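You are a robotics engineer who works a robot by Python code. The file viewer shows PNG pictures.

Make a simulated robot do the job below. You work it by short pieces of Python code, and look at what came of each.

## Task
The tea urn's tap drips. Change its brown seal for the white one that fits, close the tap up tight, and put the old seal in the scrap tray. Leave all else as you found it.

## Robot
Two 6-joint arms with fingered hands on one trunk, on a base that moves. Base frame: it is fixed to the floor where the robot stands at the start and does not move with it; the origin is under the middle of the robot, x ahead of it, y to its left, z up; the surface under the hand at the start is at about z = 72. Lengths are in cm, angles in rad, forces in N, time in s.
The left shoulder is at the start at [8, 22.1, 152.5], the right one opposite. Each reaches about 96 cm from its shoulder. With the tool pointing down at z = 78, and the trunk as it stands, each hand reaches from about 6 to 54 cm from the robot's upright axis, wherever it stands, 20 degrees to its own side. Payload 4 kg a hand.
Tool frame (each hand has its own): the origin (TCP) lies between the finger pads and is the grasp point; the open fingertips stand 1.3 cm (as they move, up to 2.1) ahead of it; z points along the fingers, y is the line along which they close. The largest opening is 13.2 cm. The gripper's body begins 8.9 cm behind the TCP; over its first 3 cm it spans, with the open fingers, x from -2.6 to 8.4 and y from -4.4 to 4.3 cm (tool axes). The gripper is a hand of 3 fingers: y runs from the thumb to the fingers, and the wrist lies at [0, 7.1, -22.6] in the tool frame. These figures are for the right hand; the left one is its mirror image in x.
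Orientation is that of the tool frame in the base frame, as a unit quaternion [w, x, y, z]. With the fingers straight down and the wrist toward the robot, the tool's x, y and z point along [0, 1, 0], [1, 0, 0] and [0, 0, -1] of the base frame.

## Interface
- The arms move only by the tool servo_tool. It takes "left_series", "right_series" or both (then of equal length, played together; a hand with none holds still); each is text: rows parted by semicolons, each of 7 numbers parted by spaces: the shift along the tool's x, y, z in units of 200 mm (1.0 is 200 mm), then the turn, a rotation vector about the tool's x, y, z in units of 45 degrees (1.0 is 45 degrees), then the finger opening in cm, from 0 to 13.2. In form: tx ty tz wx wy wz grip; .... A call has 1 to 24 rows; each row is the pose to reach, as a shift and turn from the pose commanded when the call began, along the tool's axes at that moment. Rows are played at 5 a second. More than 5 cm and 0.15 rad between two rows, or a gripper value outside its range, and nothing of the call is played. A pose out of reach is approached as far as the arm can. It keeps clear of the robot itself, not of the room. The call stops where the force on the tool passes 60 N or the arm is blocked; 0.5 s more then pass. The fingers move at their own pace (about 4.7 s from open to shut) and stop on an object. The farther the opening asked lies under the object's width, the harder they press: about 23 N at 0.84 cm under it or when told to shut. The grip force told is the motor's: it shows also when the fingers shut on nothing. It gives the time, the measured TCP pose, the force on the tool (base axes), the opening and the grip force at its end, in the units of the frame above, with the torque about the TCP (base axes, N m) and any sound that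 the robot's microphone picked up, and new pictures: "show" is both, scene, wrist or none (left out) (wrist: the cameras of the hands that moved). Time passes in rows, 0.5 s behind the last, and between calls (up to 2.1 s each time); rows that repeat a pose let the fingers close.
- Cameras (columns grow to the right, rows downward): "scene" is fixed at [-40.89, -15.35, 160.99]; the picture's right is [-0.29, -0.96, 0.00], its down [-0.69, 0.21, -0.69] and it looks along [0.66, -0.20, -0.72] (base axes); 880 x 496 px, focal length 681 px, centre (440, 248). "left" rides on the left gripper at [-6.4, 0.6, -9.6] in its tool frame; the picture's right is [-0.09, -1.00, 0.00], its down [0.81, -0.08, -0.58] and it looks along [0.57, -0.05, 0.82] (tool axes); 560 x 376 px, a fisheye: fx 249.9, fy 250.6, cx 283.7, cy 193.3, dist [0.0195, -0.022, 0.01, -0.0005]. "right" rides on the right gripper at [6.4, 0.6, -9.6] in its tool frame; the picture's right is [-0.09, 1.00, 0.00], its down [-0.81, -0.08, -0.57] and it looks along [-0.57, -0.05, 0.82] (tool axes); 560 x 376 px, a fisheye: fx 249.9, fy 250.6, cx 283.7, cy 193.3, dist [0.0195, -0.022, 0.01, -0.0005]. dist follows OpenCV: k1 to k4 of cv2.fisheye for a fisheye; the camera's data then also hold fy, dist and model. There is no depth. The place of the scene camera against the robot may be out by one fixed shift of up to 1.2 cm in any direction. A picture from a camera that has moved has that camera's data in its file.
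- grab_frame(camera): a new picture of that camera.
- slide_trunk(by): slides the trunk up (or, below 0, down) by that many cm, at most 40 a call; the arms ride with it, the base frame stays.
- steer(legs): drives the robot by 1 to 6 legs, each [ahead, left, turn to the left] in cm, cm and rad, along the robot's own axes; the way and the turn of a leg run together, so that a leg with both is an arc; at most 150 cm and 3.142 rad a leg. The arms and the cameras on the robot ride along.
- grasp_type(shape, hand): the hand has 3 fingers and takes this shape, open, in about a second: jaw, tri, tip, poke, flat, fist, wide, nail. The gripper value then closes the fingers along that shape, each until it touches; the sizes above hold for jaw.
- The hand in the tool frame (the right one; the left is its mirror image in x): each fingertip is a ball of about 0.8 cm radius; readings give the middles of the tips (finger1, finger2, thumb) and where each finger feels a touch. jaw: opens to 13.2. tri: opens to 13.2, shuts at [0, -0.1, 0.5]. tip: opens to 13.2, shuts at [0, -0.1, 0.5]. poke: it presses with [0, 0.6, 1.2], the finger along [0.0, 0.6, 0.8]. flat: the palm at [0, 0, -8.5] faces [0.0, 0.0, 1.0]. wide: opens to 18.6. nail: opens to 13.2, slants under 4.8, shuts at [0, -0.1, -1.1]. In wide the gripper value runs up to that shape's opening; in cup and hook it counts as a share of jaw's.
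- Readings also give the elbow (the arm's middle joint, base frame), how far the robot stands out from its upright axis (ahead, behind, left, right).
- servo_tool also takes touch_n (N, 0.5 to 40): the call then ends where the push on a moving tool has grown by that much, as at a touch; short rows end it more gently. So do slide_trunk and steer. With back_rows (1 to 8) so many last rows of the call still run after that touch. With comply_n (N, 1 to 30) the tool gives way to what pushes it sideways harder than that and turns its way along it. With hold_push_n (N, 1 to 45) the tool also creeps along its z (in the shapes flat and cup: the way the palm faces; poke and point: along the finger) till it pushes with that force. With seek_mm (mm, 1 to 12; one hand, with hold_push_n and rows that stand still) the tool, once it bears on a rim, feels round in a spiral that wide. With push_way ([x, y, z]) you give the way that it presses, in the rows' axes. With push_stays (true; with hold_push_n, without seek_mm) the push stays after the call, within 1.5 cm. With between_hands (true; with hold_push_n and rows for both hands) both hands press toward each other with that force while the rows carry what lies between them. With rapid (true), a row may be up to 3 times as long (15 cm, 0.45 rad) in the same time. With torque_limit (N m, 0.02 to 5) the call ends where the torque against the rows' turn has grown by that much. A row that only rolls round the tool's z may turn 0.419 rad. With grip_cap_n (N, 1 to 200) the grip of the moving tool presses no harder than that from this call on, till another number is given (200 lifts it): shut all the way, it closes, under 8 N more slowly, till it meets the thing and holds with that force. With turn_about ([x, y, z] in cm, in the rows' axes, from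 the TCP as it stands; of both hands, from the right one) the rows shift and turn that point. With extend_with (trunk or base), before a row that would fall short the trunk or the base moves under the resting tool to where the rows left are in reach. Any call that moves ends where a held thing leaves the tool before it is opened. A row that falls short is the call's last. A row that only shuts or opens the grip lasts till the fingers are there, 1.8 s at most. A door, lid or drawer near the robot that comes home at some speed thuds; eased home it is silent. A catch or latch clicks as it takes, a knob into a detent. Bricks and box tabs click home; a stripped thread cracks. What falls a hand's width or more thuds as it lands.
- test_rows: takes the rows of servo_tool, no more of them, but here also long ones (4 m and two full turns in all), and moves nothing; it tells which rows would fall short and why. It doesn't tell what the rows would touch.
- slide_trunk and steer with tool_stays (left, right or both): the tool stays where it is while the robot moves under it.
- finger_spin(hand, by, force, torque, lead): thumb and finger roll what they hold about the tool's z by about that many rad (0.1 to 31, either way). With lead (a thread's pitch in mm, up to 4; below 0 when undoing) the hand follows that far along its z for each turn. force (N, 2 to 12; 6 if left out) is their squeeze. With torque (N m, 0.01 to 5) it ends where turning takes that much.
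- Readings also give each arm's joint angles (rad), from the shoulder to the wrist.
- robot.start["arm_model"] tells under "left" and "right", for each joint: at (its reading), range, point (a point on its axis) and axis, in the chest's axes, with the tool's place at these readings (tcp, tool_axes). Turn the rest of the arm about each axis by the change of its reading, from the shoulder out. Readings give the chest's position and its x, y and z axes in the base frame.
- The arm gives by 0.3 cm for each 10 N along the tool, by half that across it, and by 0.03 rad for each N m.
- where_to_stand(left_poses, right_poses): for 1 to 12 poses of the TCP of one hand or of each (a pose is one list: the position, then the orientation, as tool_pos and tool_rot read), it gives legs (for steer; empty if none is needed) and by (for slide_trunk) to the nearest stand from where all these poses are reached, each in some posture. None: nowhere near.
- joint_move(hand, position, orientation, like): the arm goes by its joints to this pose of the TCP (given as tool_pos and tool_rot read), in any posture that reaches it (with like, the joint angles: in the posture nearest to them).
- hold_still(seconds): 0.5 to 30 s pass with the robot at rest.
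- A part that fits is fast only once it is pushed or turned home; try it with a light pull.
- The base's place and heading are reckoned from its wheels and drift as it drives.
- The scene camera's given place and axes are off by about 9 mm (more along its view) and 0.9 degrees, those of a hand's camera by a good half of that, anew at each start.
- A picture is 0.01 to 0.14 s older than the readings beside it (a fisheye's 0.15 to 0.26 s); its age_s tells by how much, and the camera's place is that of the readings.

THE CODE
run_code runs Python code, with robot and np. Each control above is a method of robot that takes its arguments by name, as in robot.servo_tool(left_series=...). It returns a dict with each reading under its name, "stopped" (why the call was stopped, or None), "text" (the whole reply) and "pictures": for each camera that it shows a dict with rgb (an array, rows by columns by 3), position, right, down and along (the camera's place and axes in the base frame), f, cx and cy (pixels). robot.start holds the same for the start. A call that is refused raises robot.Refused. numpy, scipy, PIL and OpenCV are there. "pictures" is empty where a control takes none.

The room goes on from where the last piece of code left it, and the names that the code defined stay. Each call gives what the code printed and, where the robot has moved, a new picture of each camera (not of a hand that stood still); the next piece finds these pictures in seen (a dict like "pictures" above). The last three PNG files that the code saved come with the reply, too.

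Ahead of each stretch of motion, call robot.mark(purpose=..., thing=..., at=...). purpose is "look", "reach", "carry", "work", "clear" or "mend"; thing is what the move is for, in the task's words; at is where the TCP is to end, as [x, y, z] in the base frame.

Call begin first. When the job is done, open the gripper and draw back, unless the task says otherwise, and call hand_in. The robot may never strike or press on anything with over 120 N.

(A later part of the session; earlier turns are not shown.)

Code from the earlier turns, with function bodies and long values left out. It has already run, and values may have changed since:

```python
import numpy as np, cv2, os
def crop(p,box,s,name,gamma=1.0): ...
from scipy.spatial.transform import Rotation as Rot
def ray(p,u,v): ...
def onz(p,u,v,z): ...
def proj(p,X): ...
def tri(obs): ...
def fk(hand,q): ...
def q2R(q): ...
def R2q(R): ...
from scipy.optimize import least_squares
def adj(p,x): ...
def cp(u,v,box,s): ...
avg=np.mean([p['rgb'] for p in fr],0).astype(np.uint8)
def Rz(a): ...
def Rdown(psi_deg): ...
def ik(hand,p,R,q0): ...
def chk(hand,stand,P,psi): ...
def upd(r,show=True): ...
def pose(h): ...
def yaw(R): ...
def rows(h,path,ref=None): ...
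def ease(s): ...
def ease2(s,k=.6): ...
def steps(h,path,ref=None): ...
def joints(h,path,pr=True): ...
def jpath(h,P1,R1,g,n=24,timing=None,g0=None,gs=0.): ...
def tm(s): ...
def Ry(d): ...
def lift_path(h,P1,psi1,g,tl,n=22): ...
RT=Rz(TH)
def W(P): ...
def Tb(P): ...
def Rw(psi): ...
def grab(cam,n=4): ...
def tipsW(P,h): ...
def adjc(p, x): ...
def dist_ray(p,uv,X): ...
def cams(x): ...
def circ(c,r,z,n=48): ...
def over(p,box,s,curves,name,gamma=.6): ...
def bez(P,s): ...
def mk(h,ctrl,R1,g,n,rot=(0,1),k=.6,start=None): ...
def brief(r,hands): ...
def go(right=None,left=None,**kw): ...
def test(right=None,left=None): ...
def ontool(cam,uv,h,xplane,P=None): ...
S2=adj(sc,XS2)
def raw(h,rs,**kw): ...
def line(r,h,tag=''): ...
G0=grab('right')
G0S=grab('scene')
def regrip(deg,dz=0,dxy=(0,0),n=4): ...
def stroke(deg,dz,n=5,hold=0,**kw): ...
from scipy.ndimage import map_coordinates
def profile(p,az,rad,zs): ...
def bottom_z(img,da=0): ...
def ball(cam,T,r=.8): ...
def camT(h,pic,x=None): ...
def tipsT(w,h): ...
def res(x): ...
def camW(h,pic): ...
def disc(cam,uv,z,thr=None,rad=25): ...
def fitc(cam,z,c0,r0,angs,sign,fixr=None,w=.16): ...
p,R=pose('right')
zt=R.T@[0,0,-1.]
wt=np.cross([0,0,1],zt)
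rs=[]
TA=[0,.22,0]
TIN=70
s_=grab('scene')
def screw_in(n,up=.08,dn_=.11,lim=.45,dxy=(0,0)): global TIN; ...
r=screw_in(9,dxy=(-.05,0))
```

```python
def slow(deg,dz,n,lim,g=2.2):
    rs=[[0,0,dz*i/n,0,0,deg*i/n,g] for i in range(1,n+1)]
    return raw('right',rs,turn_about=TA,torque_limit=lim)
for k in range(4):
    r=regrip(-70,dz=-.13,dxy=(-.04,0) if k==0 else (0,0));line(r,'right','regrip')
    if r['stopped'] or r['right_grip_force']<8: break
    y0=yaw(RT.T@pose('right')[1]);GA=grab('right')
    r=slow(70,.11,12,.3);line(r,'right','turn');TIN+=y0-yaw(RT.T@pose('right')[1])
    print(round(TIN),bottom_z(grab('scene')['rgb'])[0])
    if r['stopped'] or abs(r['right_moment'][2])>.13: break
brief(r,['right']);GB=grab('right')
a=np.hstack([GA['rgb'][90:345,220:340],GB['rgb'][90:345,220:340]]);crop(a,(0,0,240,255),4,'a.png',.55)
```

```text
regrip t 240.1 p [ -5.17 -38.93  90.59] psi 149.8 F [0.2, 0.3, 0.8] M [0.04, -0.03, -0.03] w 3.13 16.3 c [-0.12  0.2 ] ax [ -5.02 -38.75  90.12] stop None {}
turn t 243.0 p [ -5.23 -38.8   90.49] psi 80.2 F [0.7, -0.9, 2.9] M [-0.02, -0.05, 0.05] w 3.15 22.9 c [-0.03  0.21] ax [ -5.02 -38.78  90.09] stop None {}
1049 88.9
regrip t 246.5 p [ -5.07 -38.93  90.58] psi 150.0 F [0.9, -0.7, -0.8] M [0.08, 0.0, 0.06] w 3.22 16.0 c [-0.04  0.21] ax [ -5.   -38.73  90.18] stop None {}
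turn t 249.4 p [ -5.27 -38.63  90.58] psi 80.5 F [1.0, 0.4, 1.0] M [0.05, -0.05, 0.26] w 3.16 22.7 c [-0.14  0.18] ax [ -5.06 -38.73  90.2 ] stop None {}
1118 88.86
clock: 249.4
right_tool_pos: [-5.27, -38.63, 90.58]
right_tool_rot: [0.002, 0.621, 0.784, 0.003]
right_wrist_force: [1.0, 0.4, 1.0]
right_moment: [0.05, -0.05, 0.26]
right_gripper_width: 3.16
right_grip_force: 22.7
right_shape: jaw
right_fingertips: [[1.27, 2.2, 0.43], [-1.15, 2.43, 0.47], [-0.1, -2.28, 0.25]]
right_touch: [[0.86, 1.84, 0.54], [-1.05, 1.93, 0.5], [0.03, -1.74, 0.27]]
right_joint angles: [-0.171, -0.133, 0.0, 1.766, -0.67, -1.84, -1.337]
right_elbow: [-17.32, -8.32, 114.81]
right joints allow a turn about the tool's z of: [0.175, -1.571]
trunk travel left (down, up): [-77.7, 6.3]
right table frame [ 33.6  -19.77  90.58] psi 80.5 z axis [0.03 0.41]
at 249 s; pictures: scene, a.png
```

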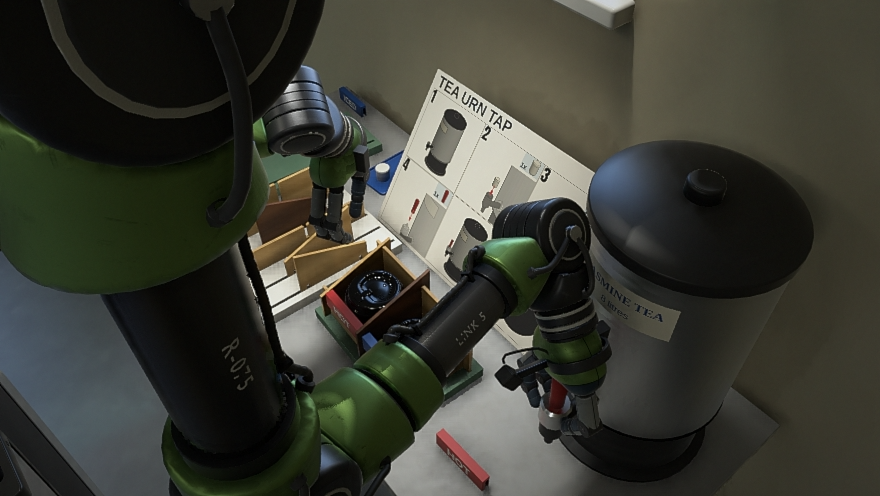

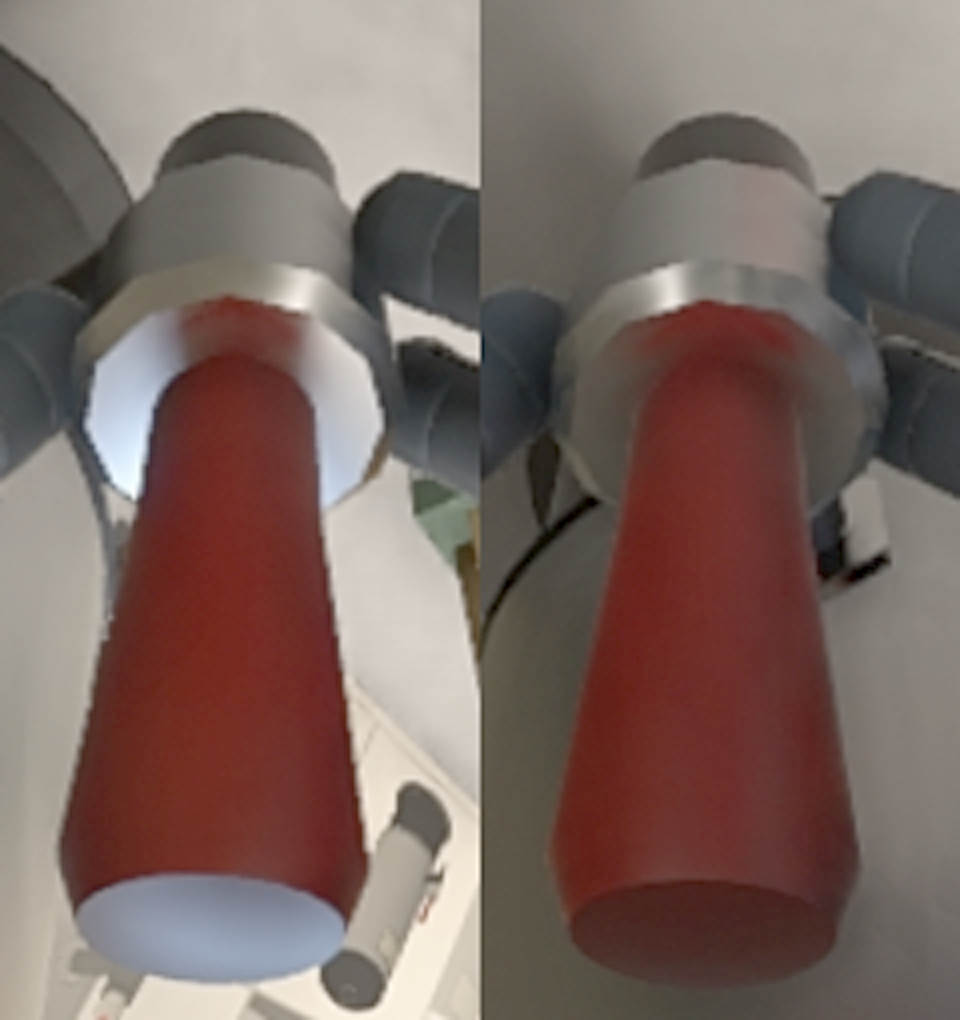

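```python
r=regrip(-70,dz=-.08);line(r,'right','regrip');GA=grab('right')
y0=yaw(RT.T@pose('right')[1])
r=slow(70,.1,22,.45,g=2.0);line(r,'right','turn');TIN+=y0-yaw(RT.T@pose('right')[1])
s_=grab('scene',8);print(round(TIN),bottom_z(s_['rgb']))
brief(r,['right']);GB=grab('right')
a=np.hstack([G0['rgb'][110:230,220:340],GA['rgb'][110:230,220:340],GB['rgb'][110:230,220:340]]);crop(a,(0,0,360,120),4,'a.png',.55)
a=np.hstack([G0S['rgb'][380:450,530:585],s_['rgb'][380:450,530:585]]);crop(a,(0,0,110,70),11,'b.png',.6)
```

```text
regrip t 252.8 p [ -5.12 -38.97  90.35] psi 150.0 F [0.5, -2.1, -0.1] M [0.1, -0.01, 0.03] w 3.05 19.7 c [0.03 0.22] ax [ -5.12 -38.74  89.95] stop None {}
turn t 255.3 p [ -5.17 -38.94  90.34] psi 136.3 F [-0.6, -2.4, -0.3] M [0.04, -0.02, 0.34] w 3.04 23.5 c [-0.11  0.19] ax [ -5.   -38.8   89.92] stop stopped in row 6 (right hand): the torque grew by the amount asked; the commanded pose is now the measured one {}
1132 (np.float64(88.88), 21, 71)
clock: 255.3
right_tool_pos: [-5.17, -38.94, 90.34]
right_tool_rot: [0.0, 0.182, 0.983, 0.004]
right_wrist_force: [-0.6, -2.4, -0.3]
right_moment: [0.04, -0.02, 0.34]
right_gripper_width: 3.04
right_grip_force: 23.5
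right_shape: jaw
right_fingertips: [[1.26, 2.25, 0.55], [-1.15, 2.43, 0.47], [-0.1, -2.28, 0.25]]
right_touch: [[0.81, 1.92, 0.49], [-0.93, 1.92, 0.5], [0.18, -1.65, 0.42]]
right_joint angles: [-0.136, -0.295, 0.0, 1.908, -0.569, -1.206, -2.135]
right_elbow: [-20.73, -3.22, 115.69]
right joints allow a turn about the tool's z of: [1.222, -0.524]
trunk travel left (down, up): [-77.7, 6.3]
stopped in row 6 (right hand): the torque grew by the amount asked; the commanded pose is now the measured one
right table frame [ 33.93 -19.8   90.34] psi 136.3 z axis [-0.38  0.25]
at 255 s; pictures: scene, right, a.png, b.png
```

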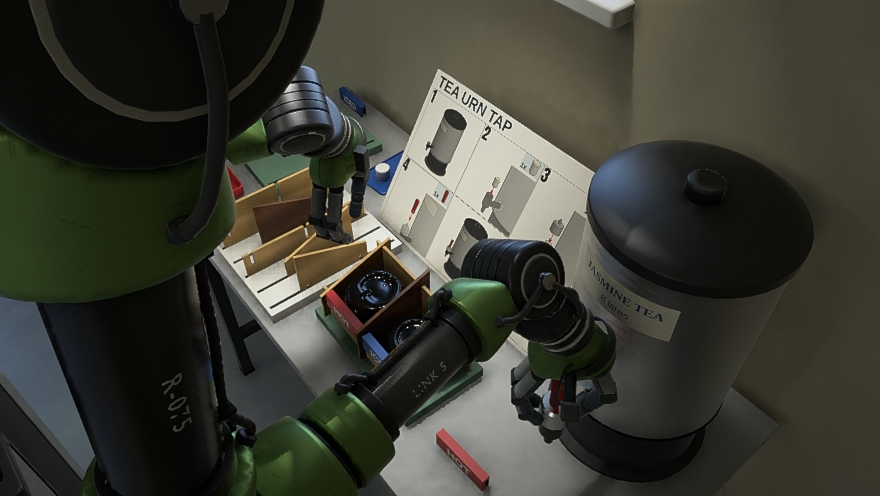

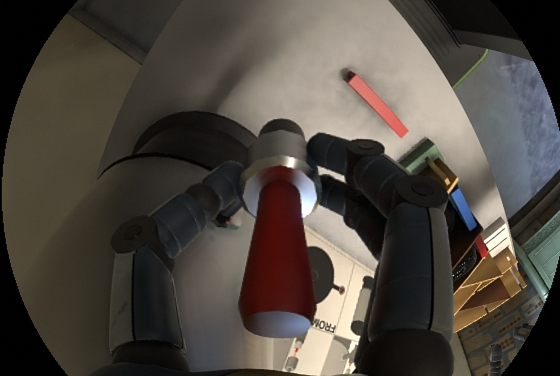

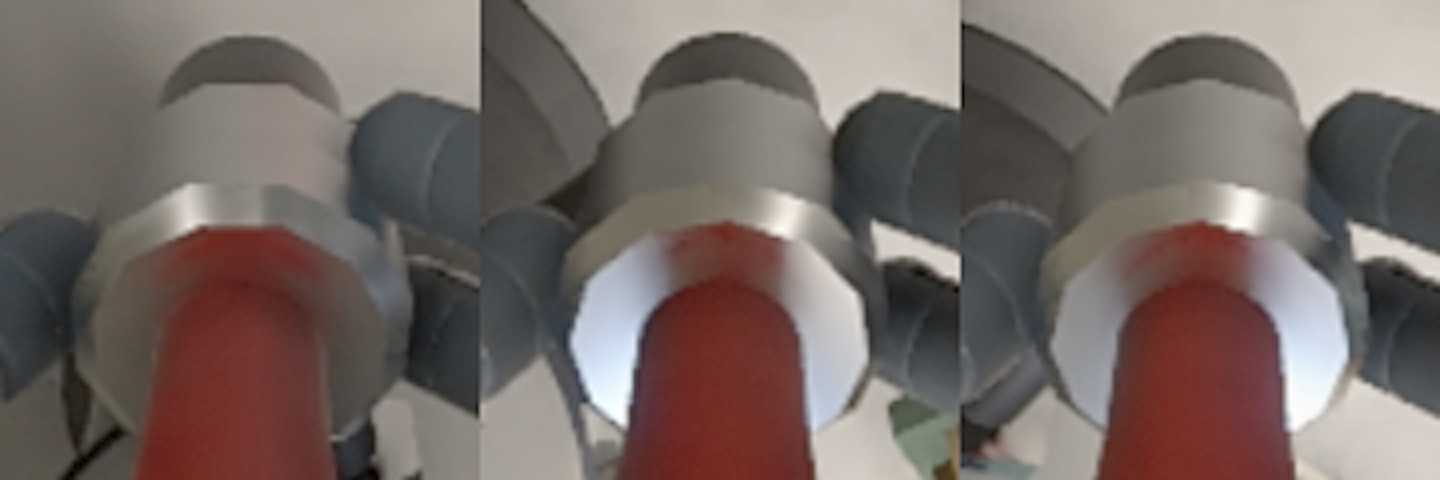

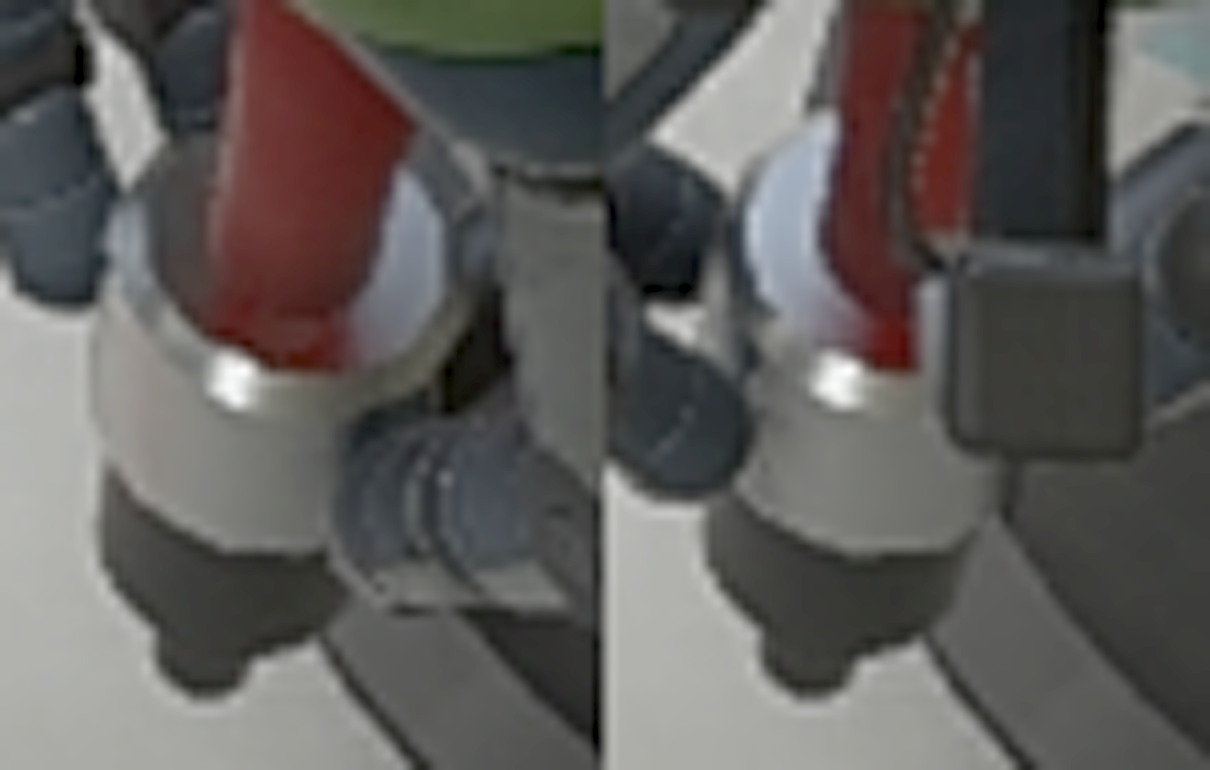

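```python
def phase(pic,z=-1.45):
    c_=camT('right',pic);im=c_['rgb'].astype(float)
    def score(x):
        cx,cy,r,ph=x;a=np.radians(np.arange(-125,125,1.5));d=((a-np.radians(ph))%(np.pi/6))-np.pi/12;rr=r*np.cos(np.pi/12)/np.cos(d);v=[]
        for o in(-.035,.035):
            uv=proj(c_,np.c_[cx+(rr+o)*np.cos(a),cy+(rr+o)*np.sin(a),np.full(len(a),z)])
            v.append(np.array([map_coordinates(np.sqrt(im[:,:,k]),[uv[:,1],uv[:,0]],order=1) for k in range(3)]))
        return -np.sqrt(np.linalg.norm(v[0]-v[1],axis=0)).mean()
    from scipy.optimize import minimize
    best=min((minimize(score,[cx,.27,1.57,ph],method='Nelder-Mead',options=dict(initial_simplex=np.array([cx,.27,1.57,ph])+np.vstack([np.zeros(4),np.diag([.06,.06,.04,5])]))) for ph in(0,10,20) for cx in(0,.15)),key=lambda f:f.fun)
    return best.x,round(best.fun,3)
for nm,pic,ps in(('start',G0,80.1),('before',GA,150.0),('now',GB,136.3)):
    x,fv=phase(pic);print(nm,x,fv,'world phase',(ps-x[3])%30)
def shift(a,b,box):
    x0,y0,x1,y1=box;A=a[y0:y1,x0:x1].astype(np.float32).mean(2);Bm=b.astype(np.float32).mean(2)
    yy,xx=np.mgrid[y0:y1,x0:x1]
    f=least_squares(lambda x:(x[2]*map_coordinates(Bm,[yy+x[1],xx+x[0]],order=3)+x[3]-A).ravel(),[0,0,1,0],diff_step=None,x_scale=[1,1,.1,10],jac='3-point');return f.x
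for nm,box in(('spout',(540,434,556,447)),('lid edge',(790,190,820,260)),('label',(640,305,690,345)),('card',(500,235,560,290))):
    a_=avg.astype(np.float32).mean(2);b_=s_['rgb'].astype(np.float32).mean(2);x0,y0,x1,y1=box
    M=np.array([[1,0,x0],[0,1,y0]],np.float32)
    try: cc,M=cv2.findTransformECC(a_[y0:y1,x0:x1].copy(),b_,M,cv2.MOTION_TRANSLATION,(3,100,1e-6),None,1);print(nm,M[:,2]-[x0,y0],cc)
    except Exception as e: print(nm,'fail')
```

```text
start [ 0.01  0.28  1.65 -7.14] -1.434 world phase 27.24168827336956
before [0.11 0.31 1.59 9.53] -2.668 world phase 20.468487975626402
now [0.11 0.31 1.59 6.77] -2.189 world phase 9.529584126195005
spout [-0.01 -0.04] 0.999641952455992
lid edge [0.02 0.03] 0.9979320857743551
label [ 0.11 -0.05] 0.9830651290690048
card [ 2.01 -4.64] 0.2809404536815328
at 255 s; pictures: none, as the robot has not moved
```

```python
y0=yaw(RT.T@pose('right')[1])
rs=[[0,0,0,0,0,d,2.0] for d in(1.5,3,4.5,6,7.5)]
r=raw('right',rs,turn_about=TA,torque_limit=.33);line(r,'right','turn');ps=yaw(RT.T@pose('right')[1]);TIN+=y0-ps
brief(r,['right']);GC=grab('right');x,fv=phase(GC);print(x,fv,'world phase',(ps-x[3])%30)
s_=grab('scene',8);print(round(TIN),bottom_z(s_['rgb']))
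a=np.hstack([GB['rgb'][110:230,220:340],GC['rgb'][110:230,220:340]]);crop(a,(0,0,240,120),5,'a.png',.55)
```

```text
turn t 257.7 p [ -5.25 -38.78  90.53] psi 130.7 F [0.7, -1.7, -0.1] M [0.05, -0.06, 0.52] w 3.05 22.7 c [-0.11  0.19] ax [ -5.07 -38.65  90.11] stop stopped in row 5 (right hand): the torque grew by the amount asked; the commanded pose is now the measured one {}
clock: 257.7
right_tool_pos: [-5.25, -38.78, 90.53]
right_tool_rot: [0.001, 0.23, 0.973, 0.004]
right_wrist_force: [0.7, -1.7, -0.1]
right_moment: [0.05, -0.06, 0.52]
right_gripper_width: 3.05
right_grip_force: 22.7
right_shape: jaw
right_fingertips: [[1.26, 2.25, 0.55], [-1.15, 2.43, 0.47], [-0.1, -2.28, 0.25]]
right_touch: [[0.84, 1.94, 0.53], [-0.96, 1.95, 0.51], [0.09, -1.7, 0.43]]
right_joint angles: [-0.15, -0.281, 0.0, 1.895, -0.604, -1.271, -2.04]
right_elbow: [-20.1, -3.55, 115.46]
right joints allow a turn about the tool's z of: [1.047, -0.698]
trunk travel left (down, up): [-77.7, 6.3]
stopped in row 5 (right hand): the torque grew by the amount asked; the commanded pose is now the measured one
right table frame [ 33.75 -19.81  90.53] psi 130.7 z axis [-0.3   0.36]
[ 0.09  0.31  1.6  33.72] -2.068 world phase 6.982809646247716
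1138 (np.float64(88.88), 22, 72)
at 258 s; pictures: scene, right, a.png
```

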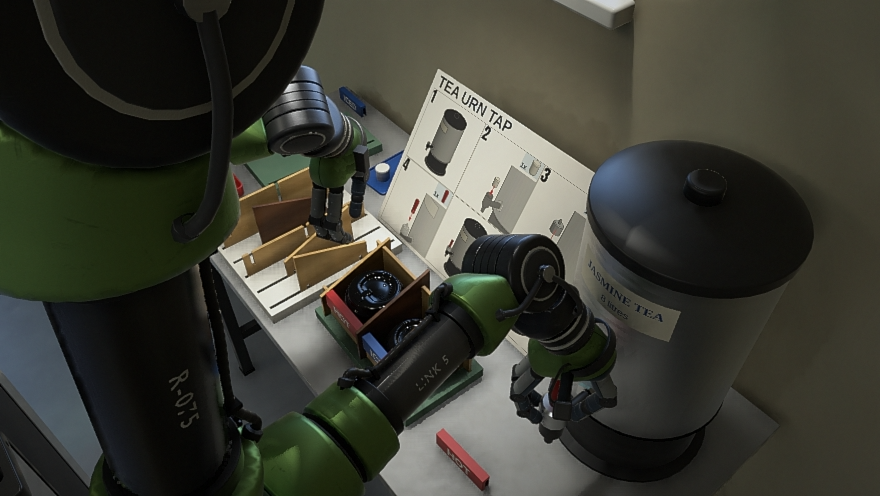

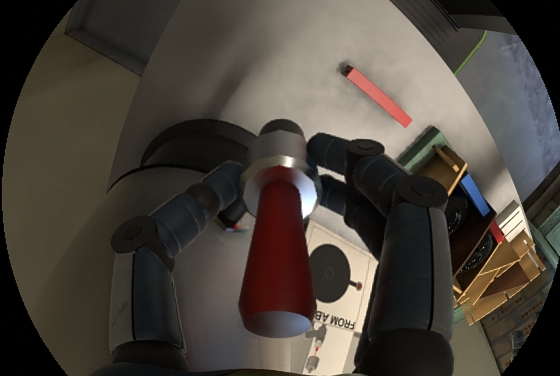

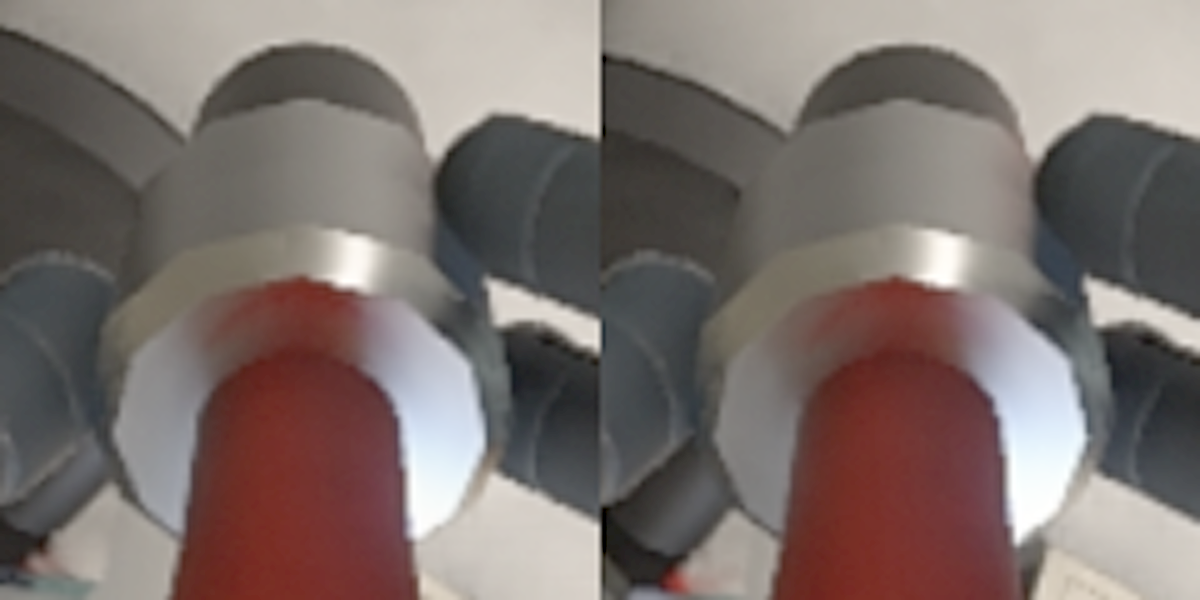

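```python
p,R=pose('right');E=W([28,-18,103])
pr=mk('right',[p+[0,0,8],p+[0,0,12.5],E],Rw(140),5.4,11,rot=(.5,1),k=.7)
print(np.array([Tb(q) for q,_,_ in pr]));print(joints('right',pr,False)[-1])
pr=[(p,R,5.4)]+pr
if test(right=pr):
    robot.mark(purpose='clear',thing="the tea urn's tap",at=list(E))
    r=go(right=pr)
    VF={k:grab(k,8) for k in('scene','right','left')};print(bottom_z(VF['scene']['rgb']),proj(S2,W([26.8,63.6,75])))
    a=np.hstack([avg[355:450,525:610],VF['scene']['rgb'][355:450,525:610]]);crop(a,(0,0,170,95),8,'a.png',.6)
    crop(VF['scene'],(170,130,270,230),9,'b.png',.6)
    a=np.hstack([avg[60:496,190:830],VF['scene']['rgb'][60:496,190:830]]);crop(a,(0,0,1280,436),1.4,'c.png',.7)
```

```text
[[ 33.75 -19.81  91.23]
 [ 33.75 -19.81  92.38]
 [ 33.73 -19.8   93.88]
 [ 33.67 -19.78  95.64]
 [ 33.51 -19.73  97.54]
 [ 33.13 -19.61  99.46]
 [ 32.35 -19.37 101.17]
 [ 31.1  -18.98 102.33]
 [ 29.75 -18.55 102.83]
 [ 28.66 -18.21 102.98]
 [ 28.   -18.   103.  ]]
[  -5.8   -32.78  103.    -14.    -24.    135.    -32.    -86.   -130.      0.  ]
(np.float64(1.96), 0.039)
every row is in reach
right fingertips at the last pose, as now bent (base frame): [[-6.1, -30.3, 102.4], [-3.8, -31.0, 102.4], [-6.4, -35.1, 102.6]]
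clock: 262.0
right_tool_pos: [-5.73, -32.8, 102.86]
right_tool_rot: [0.0, 0.159, 0.987, 0.0]
right_wrist_force: [0.4, -0.6, -0.3]
right_moment: [-0.01, 0.0, 0.05]
right_gripper_width: 5.35
right_grip_force: 0.0
right_shape: jaw
right_fingertips: [[1.18, 3.52, 0.54], [-1.23, 3.48, 0.53], [-0.04, -3.42, 0.38]]
right_joint angles: [-0.257, -0.421, 0.0, 2.36, -0.564, -1.515, -2.251]
right_elbow: [-24.03, -0.19, 116.57]
right joints allow a turn about the tool's z of: [0.698, -0.524]
trunk travel left (down, up): [-77.7, 6.3]
right table frame [ 28.05 -17.94 102.86] psi 139.0 z axis [0. 0.]
(np.float64(88.88), 22, 77) [208.78 179.63]
at 262 s; pictures: scene, right, a.png, b.png, c.png
```

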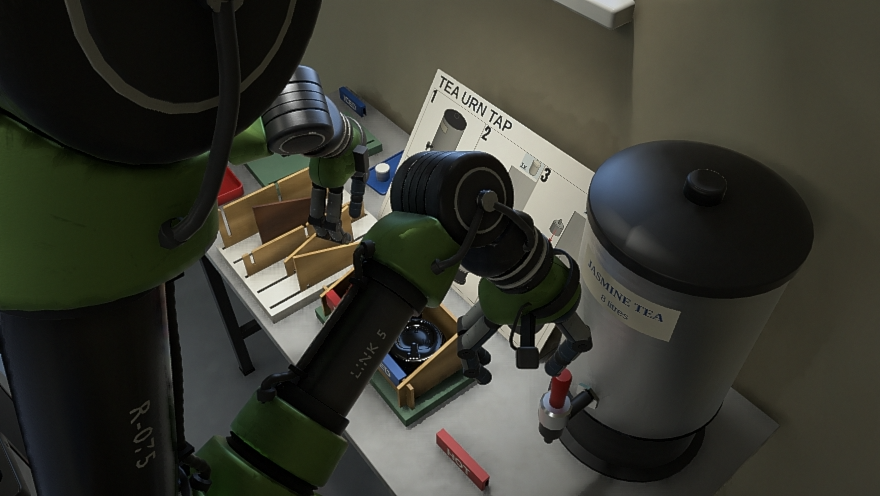

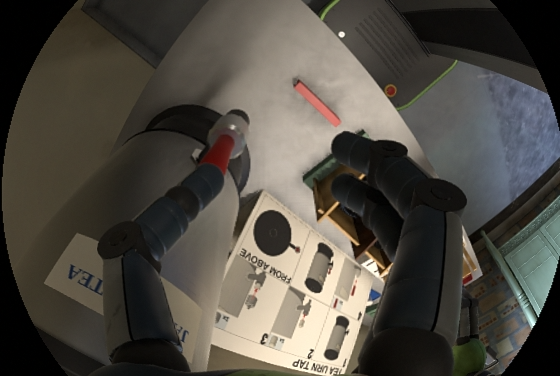

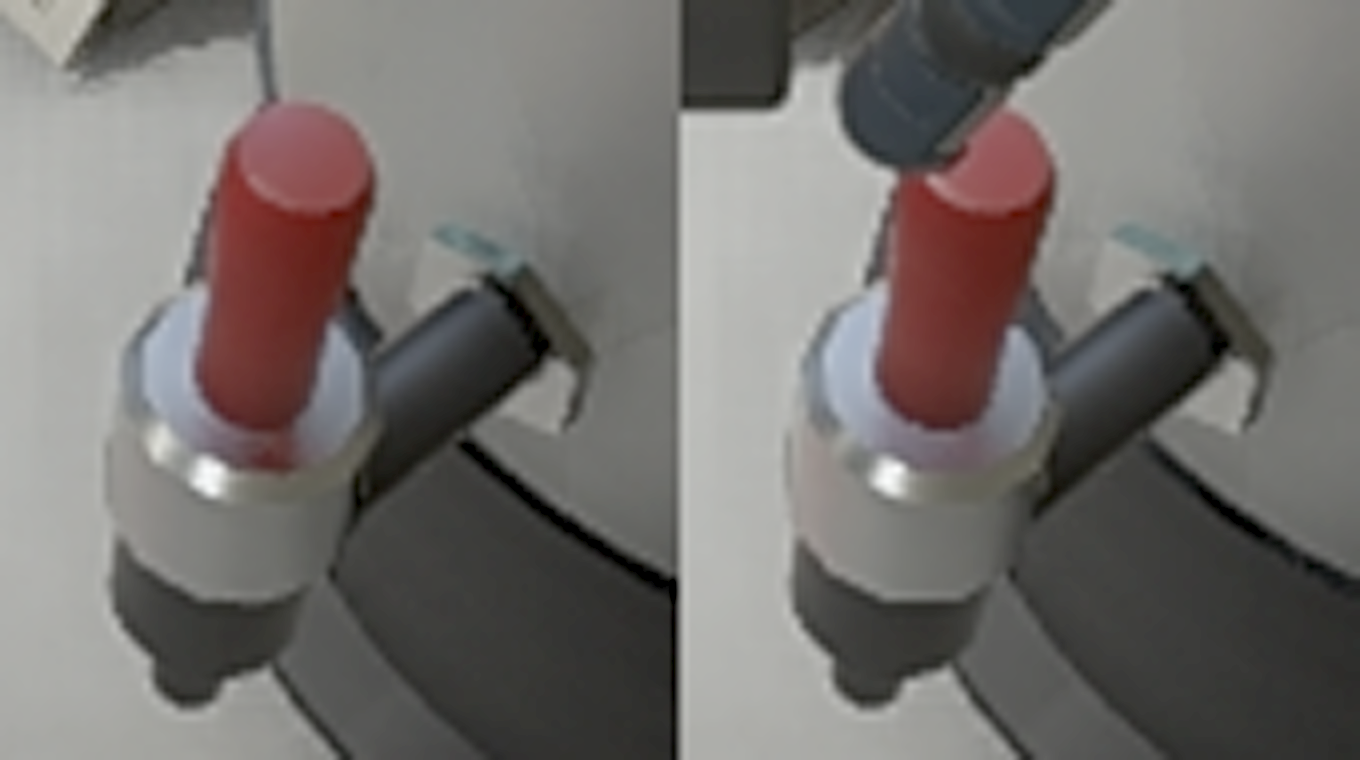

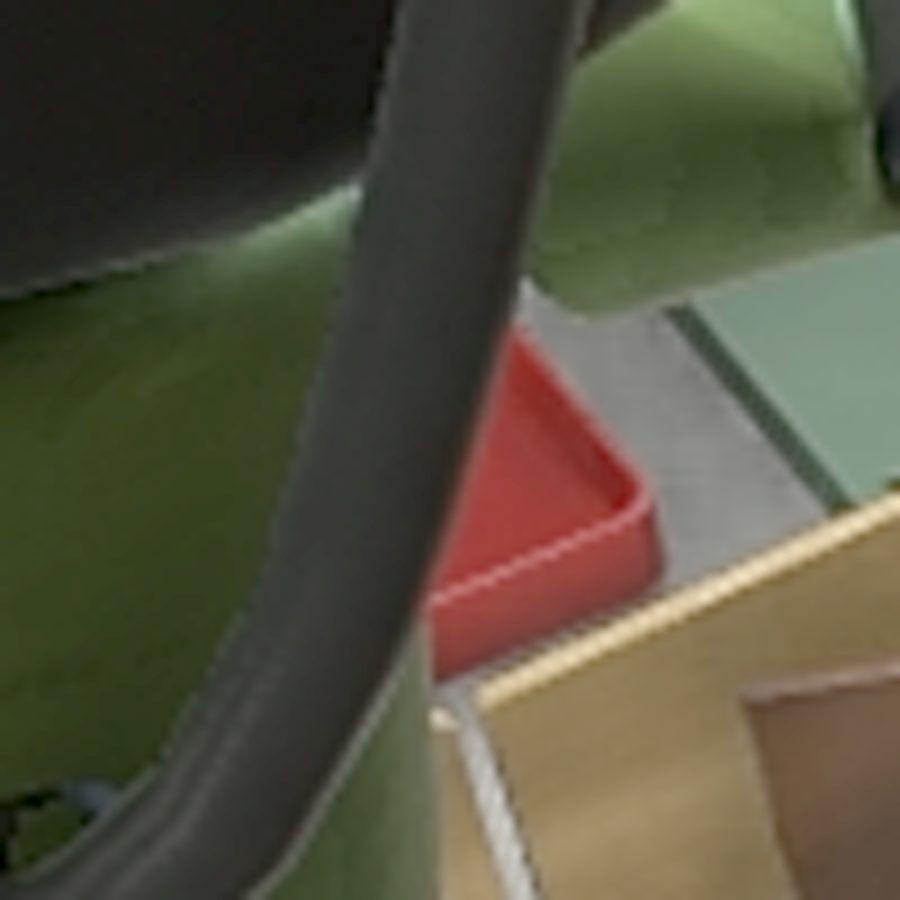

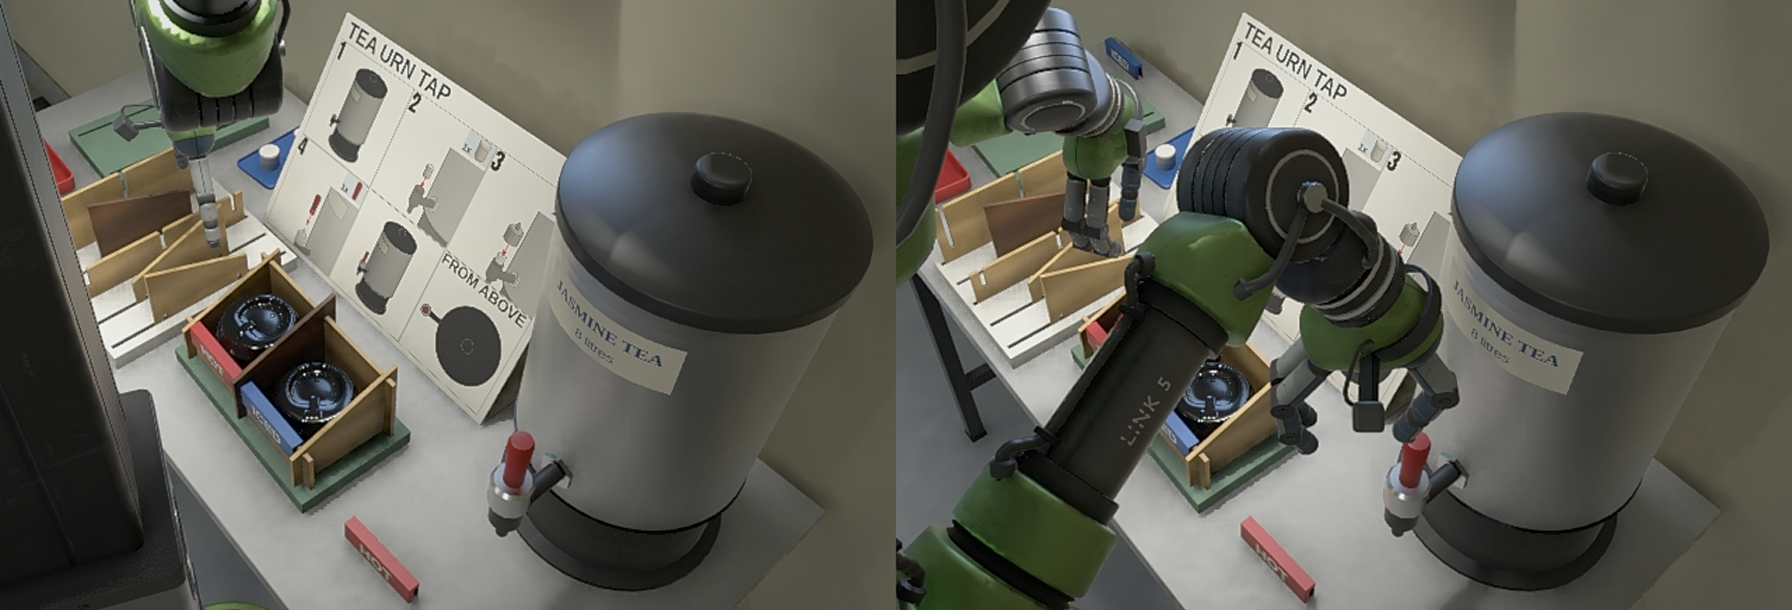

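```python
robot.mark(purpose='clear',thing="the tea urn's tap",at=list(pose('right')[0]+[0,0,6]))
r=upd(robot.slide_trunk(by=6),False);brief(r,['left','right'])
s_=grab('scene',8);crop(s_,(160,130,260,230),9,'b.png',.6)
a=np.hstack([avg[355:450,525:610],s_['rgb'][355:450,525:610]]);crop(a,(0,0,170,95),8,'a.png',.6)
```

```text
clock: 263.3
left_tool_pos: [27.26, -21.11, 102.14]
left_tool_rot: [-0.001, -0.431, 0.902, 0.002]
left_wrist_force: [-1.0, -0.4, -0.7]
left_moment: [0.0, 0.02, -0.04]
left_gripper_width: 3.24
left_grip_force: 0.1
left_shape: jaw
left_fingertips: [[-1.24, 2.53, 0.59], [1.25, 2.46, 0.55], [-0.02, -2.58, 0.36]]
left_joint angles: [-0.489, -0.353, 0.0, 2.112, -0.572, -1.36, -2.159]
left_elbow: [24.6, 17.44, 121.9]
right_tool_pos: [-5.69, -32.84, 108.76]
right_tool_rot: [0.0, 0.159, 0.987, 0.0]
right_wrist_force: [-0.1, -0.4, -0.4]
right_moment: [-0.02, 0.02, -0.01]
right_gripper_width: 5.35
right_grip_force: 0.0
right_shape: jaw
right_fingertips: [[1.18, 3.52, 0.54], [-1.23, 3.48, 0.53], [-0.04, -3.42, 0.38]]
right_joint angles: [-0.258, -0.421, 0.0, 2.356, -0.565, -1.513, -2.248]
right_elbow: [-23.79, 0.33, 122.69]
trunk travel left (down, up): [-83.7, 0.3]
left table frame [ 29.99  17.   102.14] psi -151.6 z axis [-0.22 -0.13]
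right table frame [ 28.1  -17.92 108.76] psi 139.0 z axis [0. 0.]
at 263 s; pictures: scene, right, left, b.png, a.png
```

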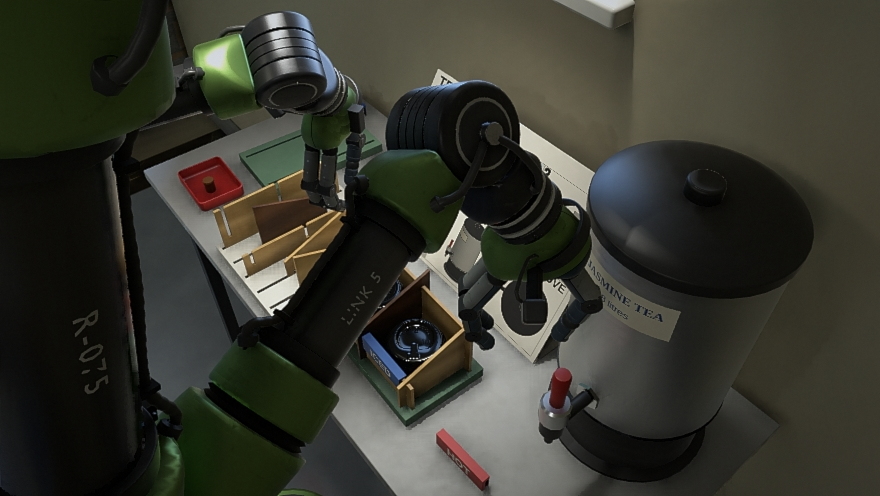

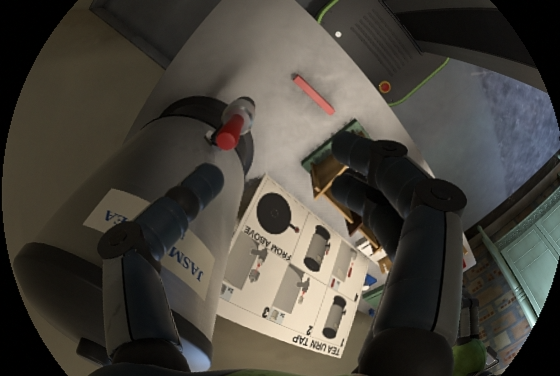

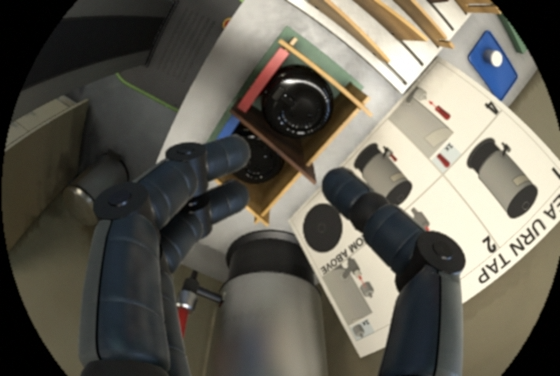

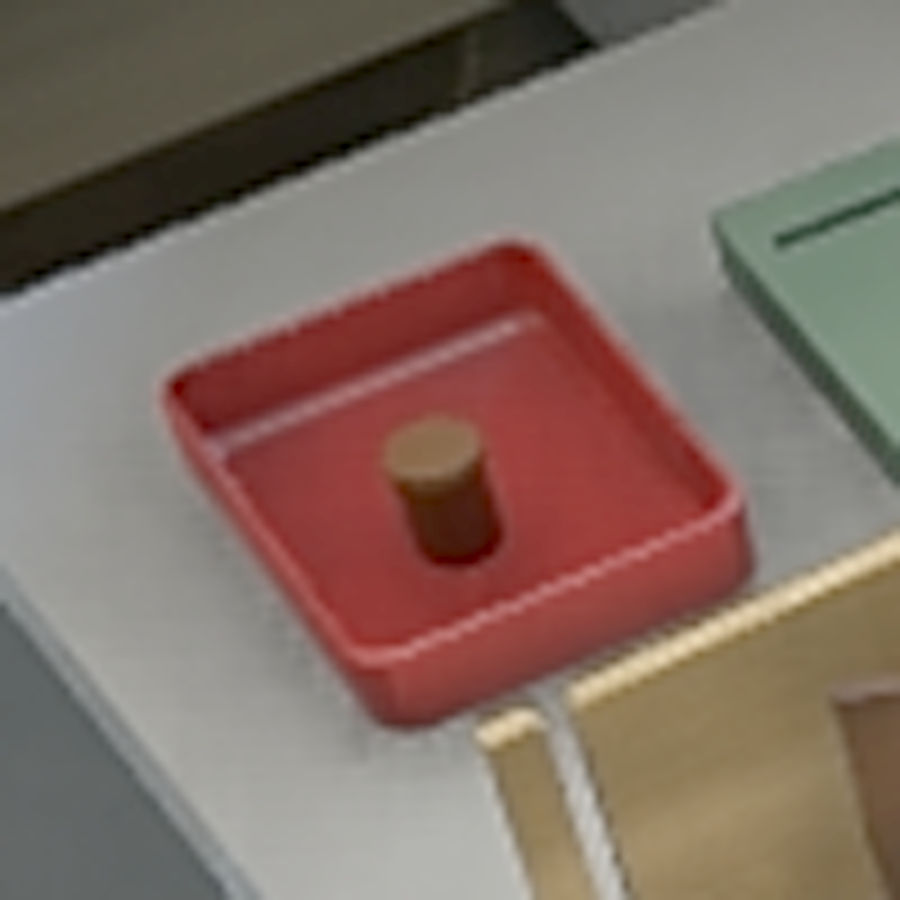

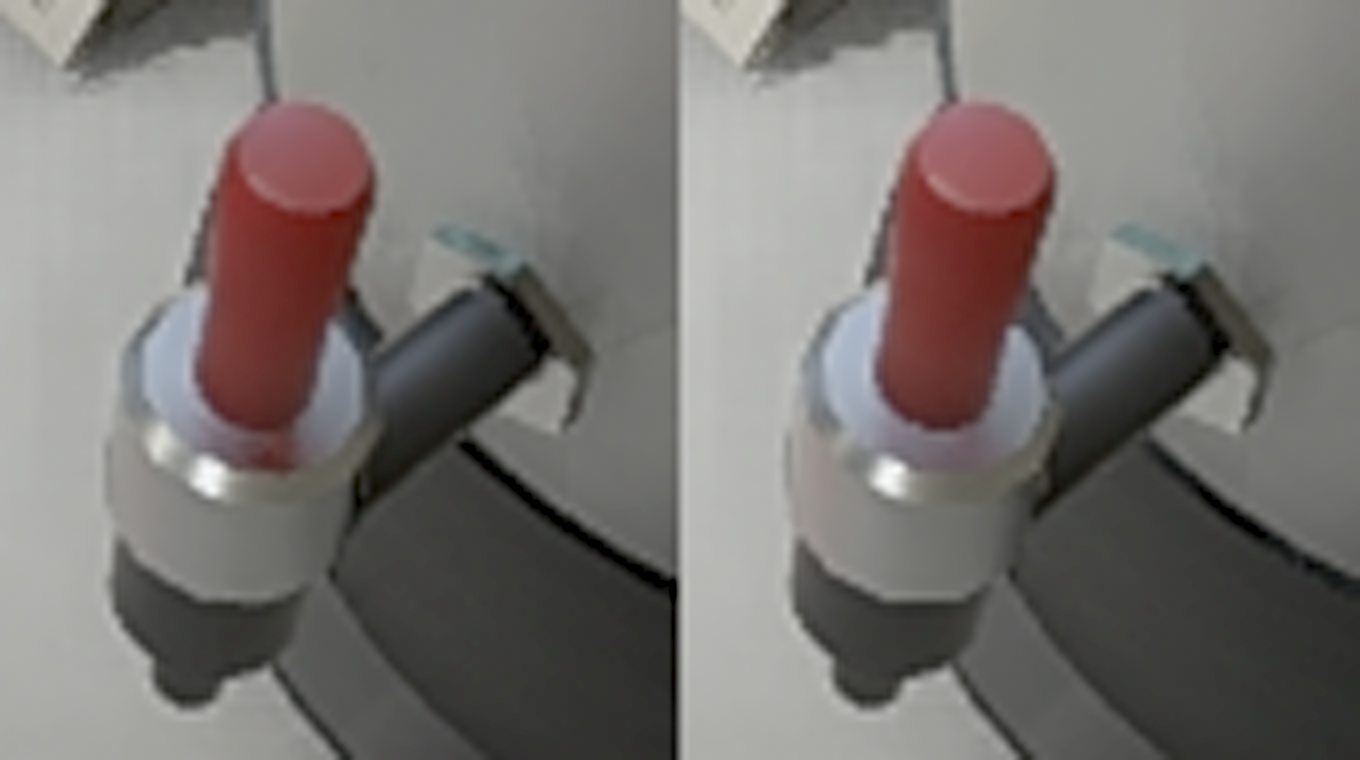

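Request:
hand_in()

```text
Handed in.
```

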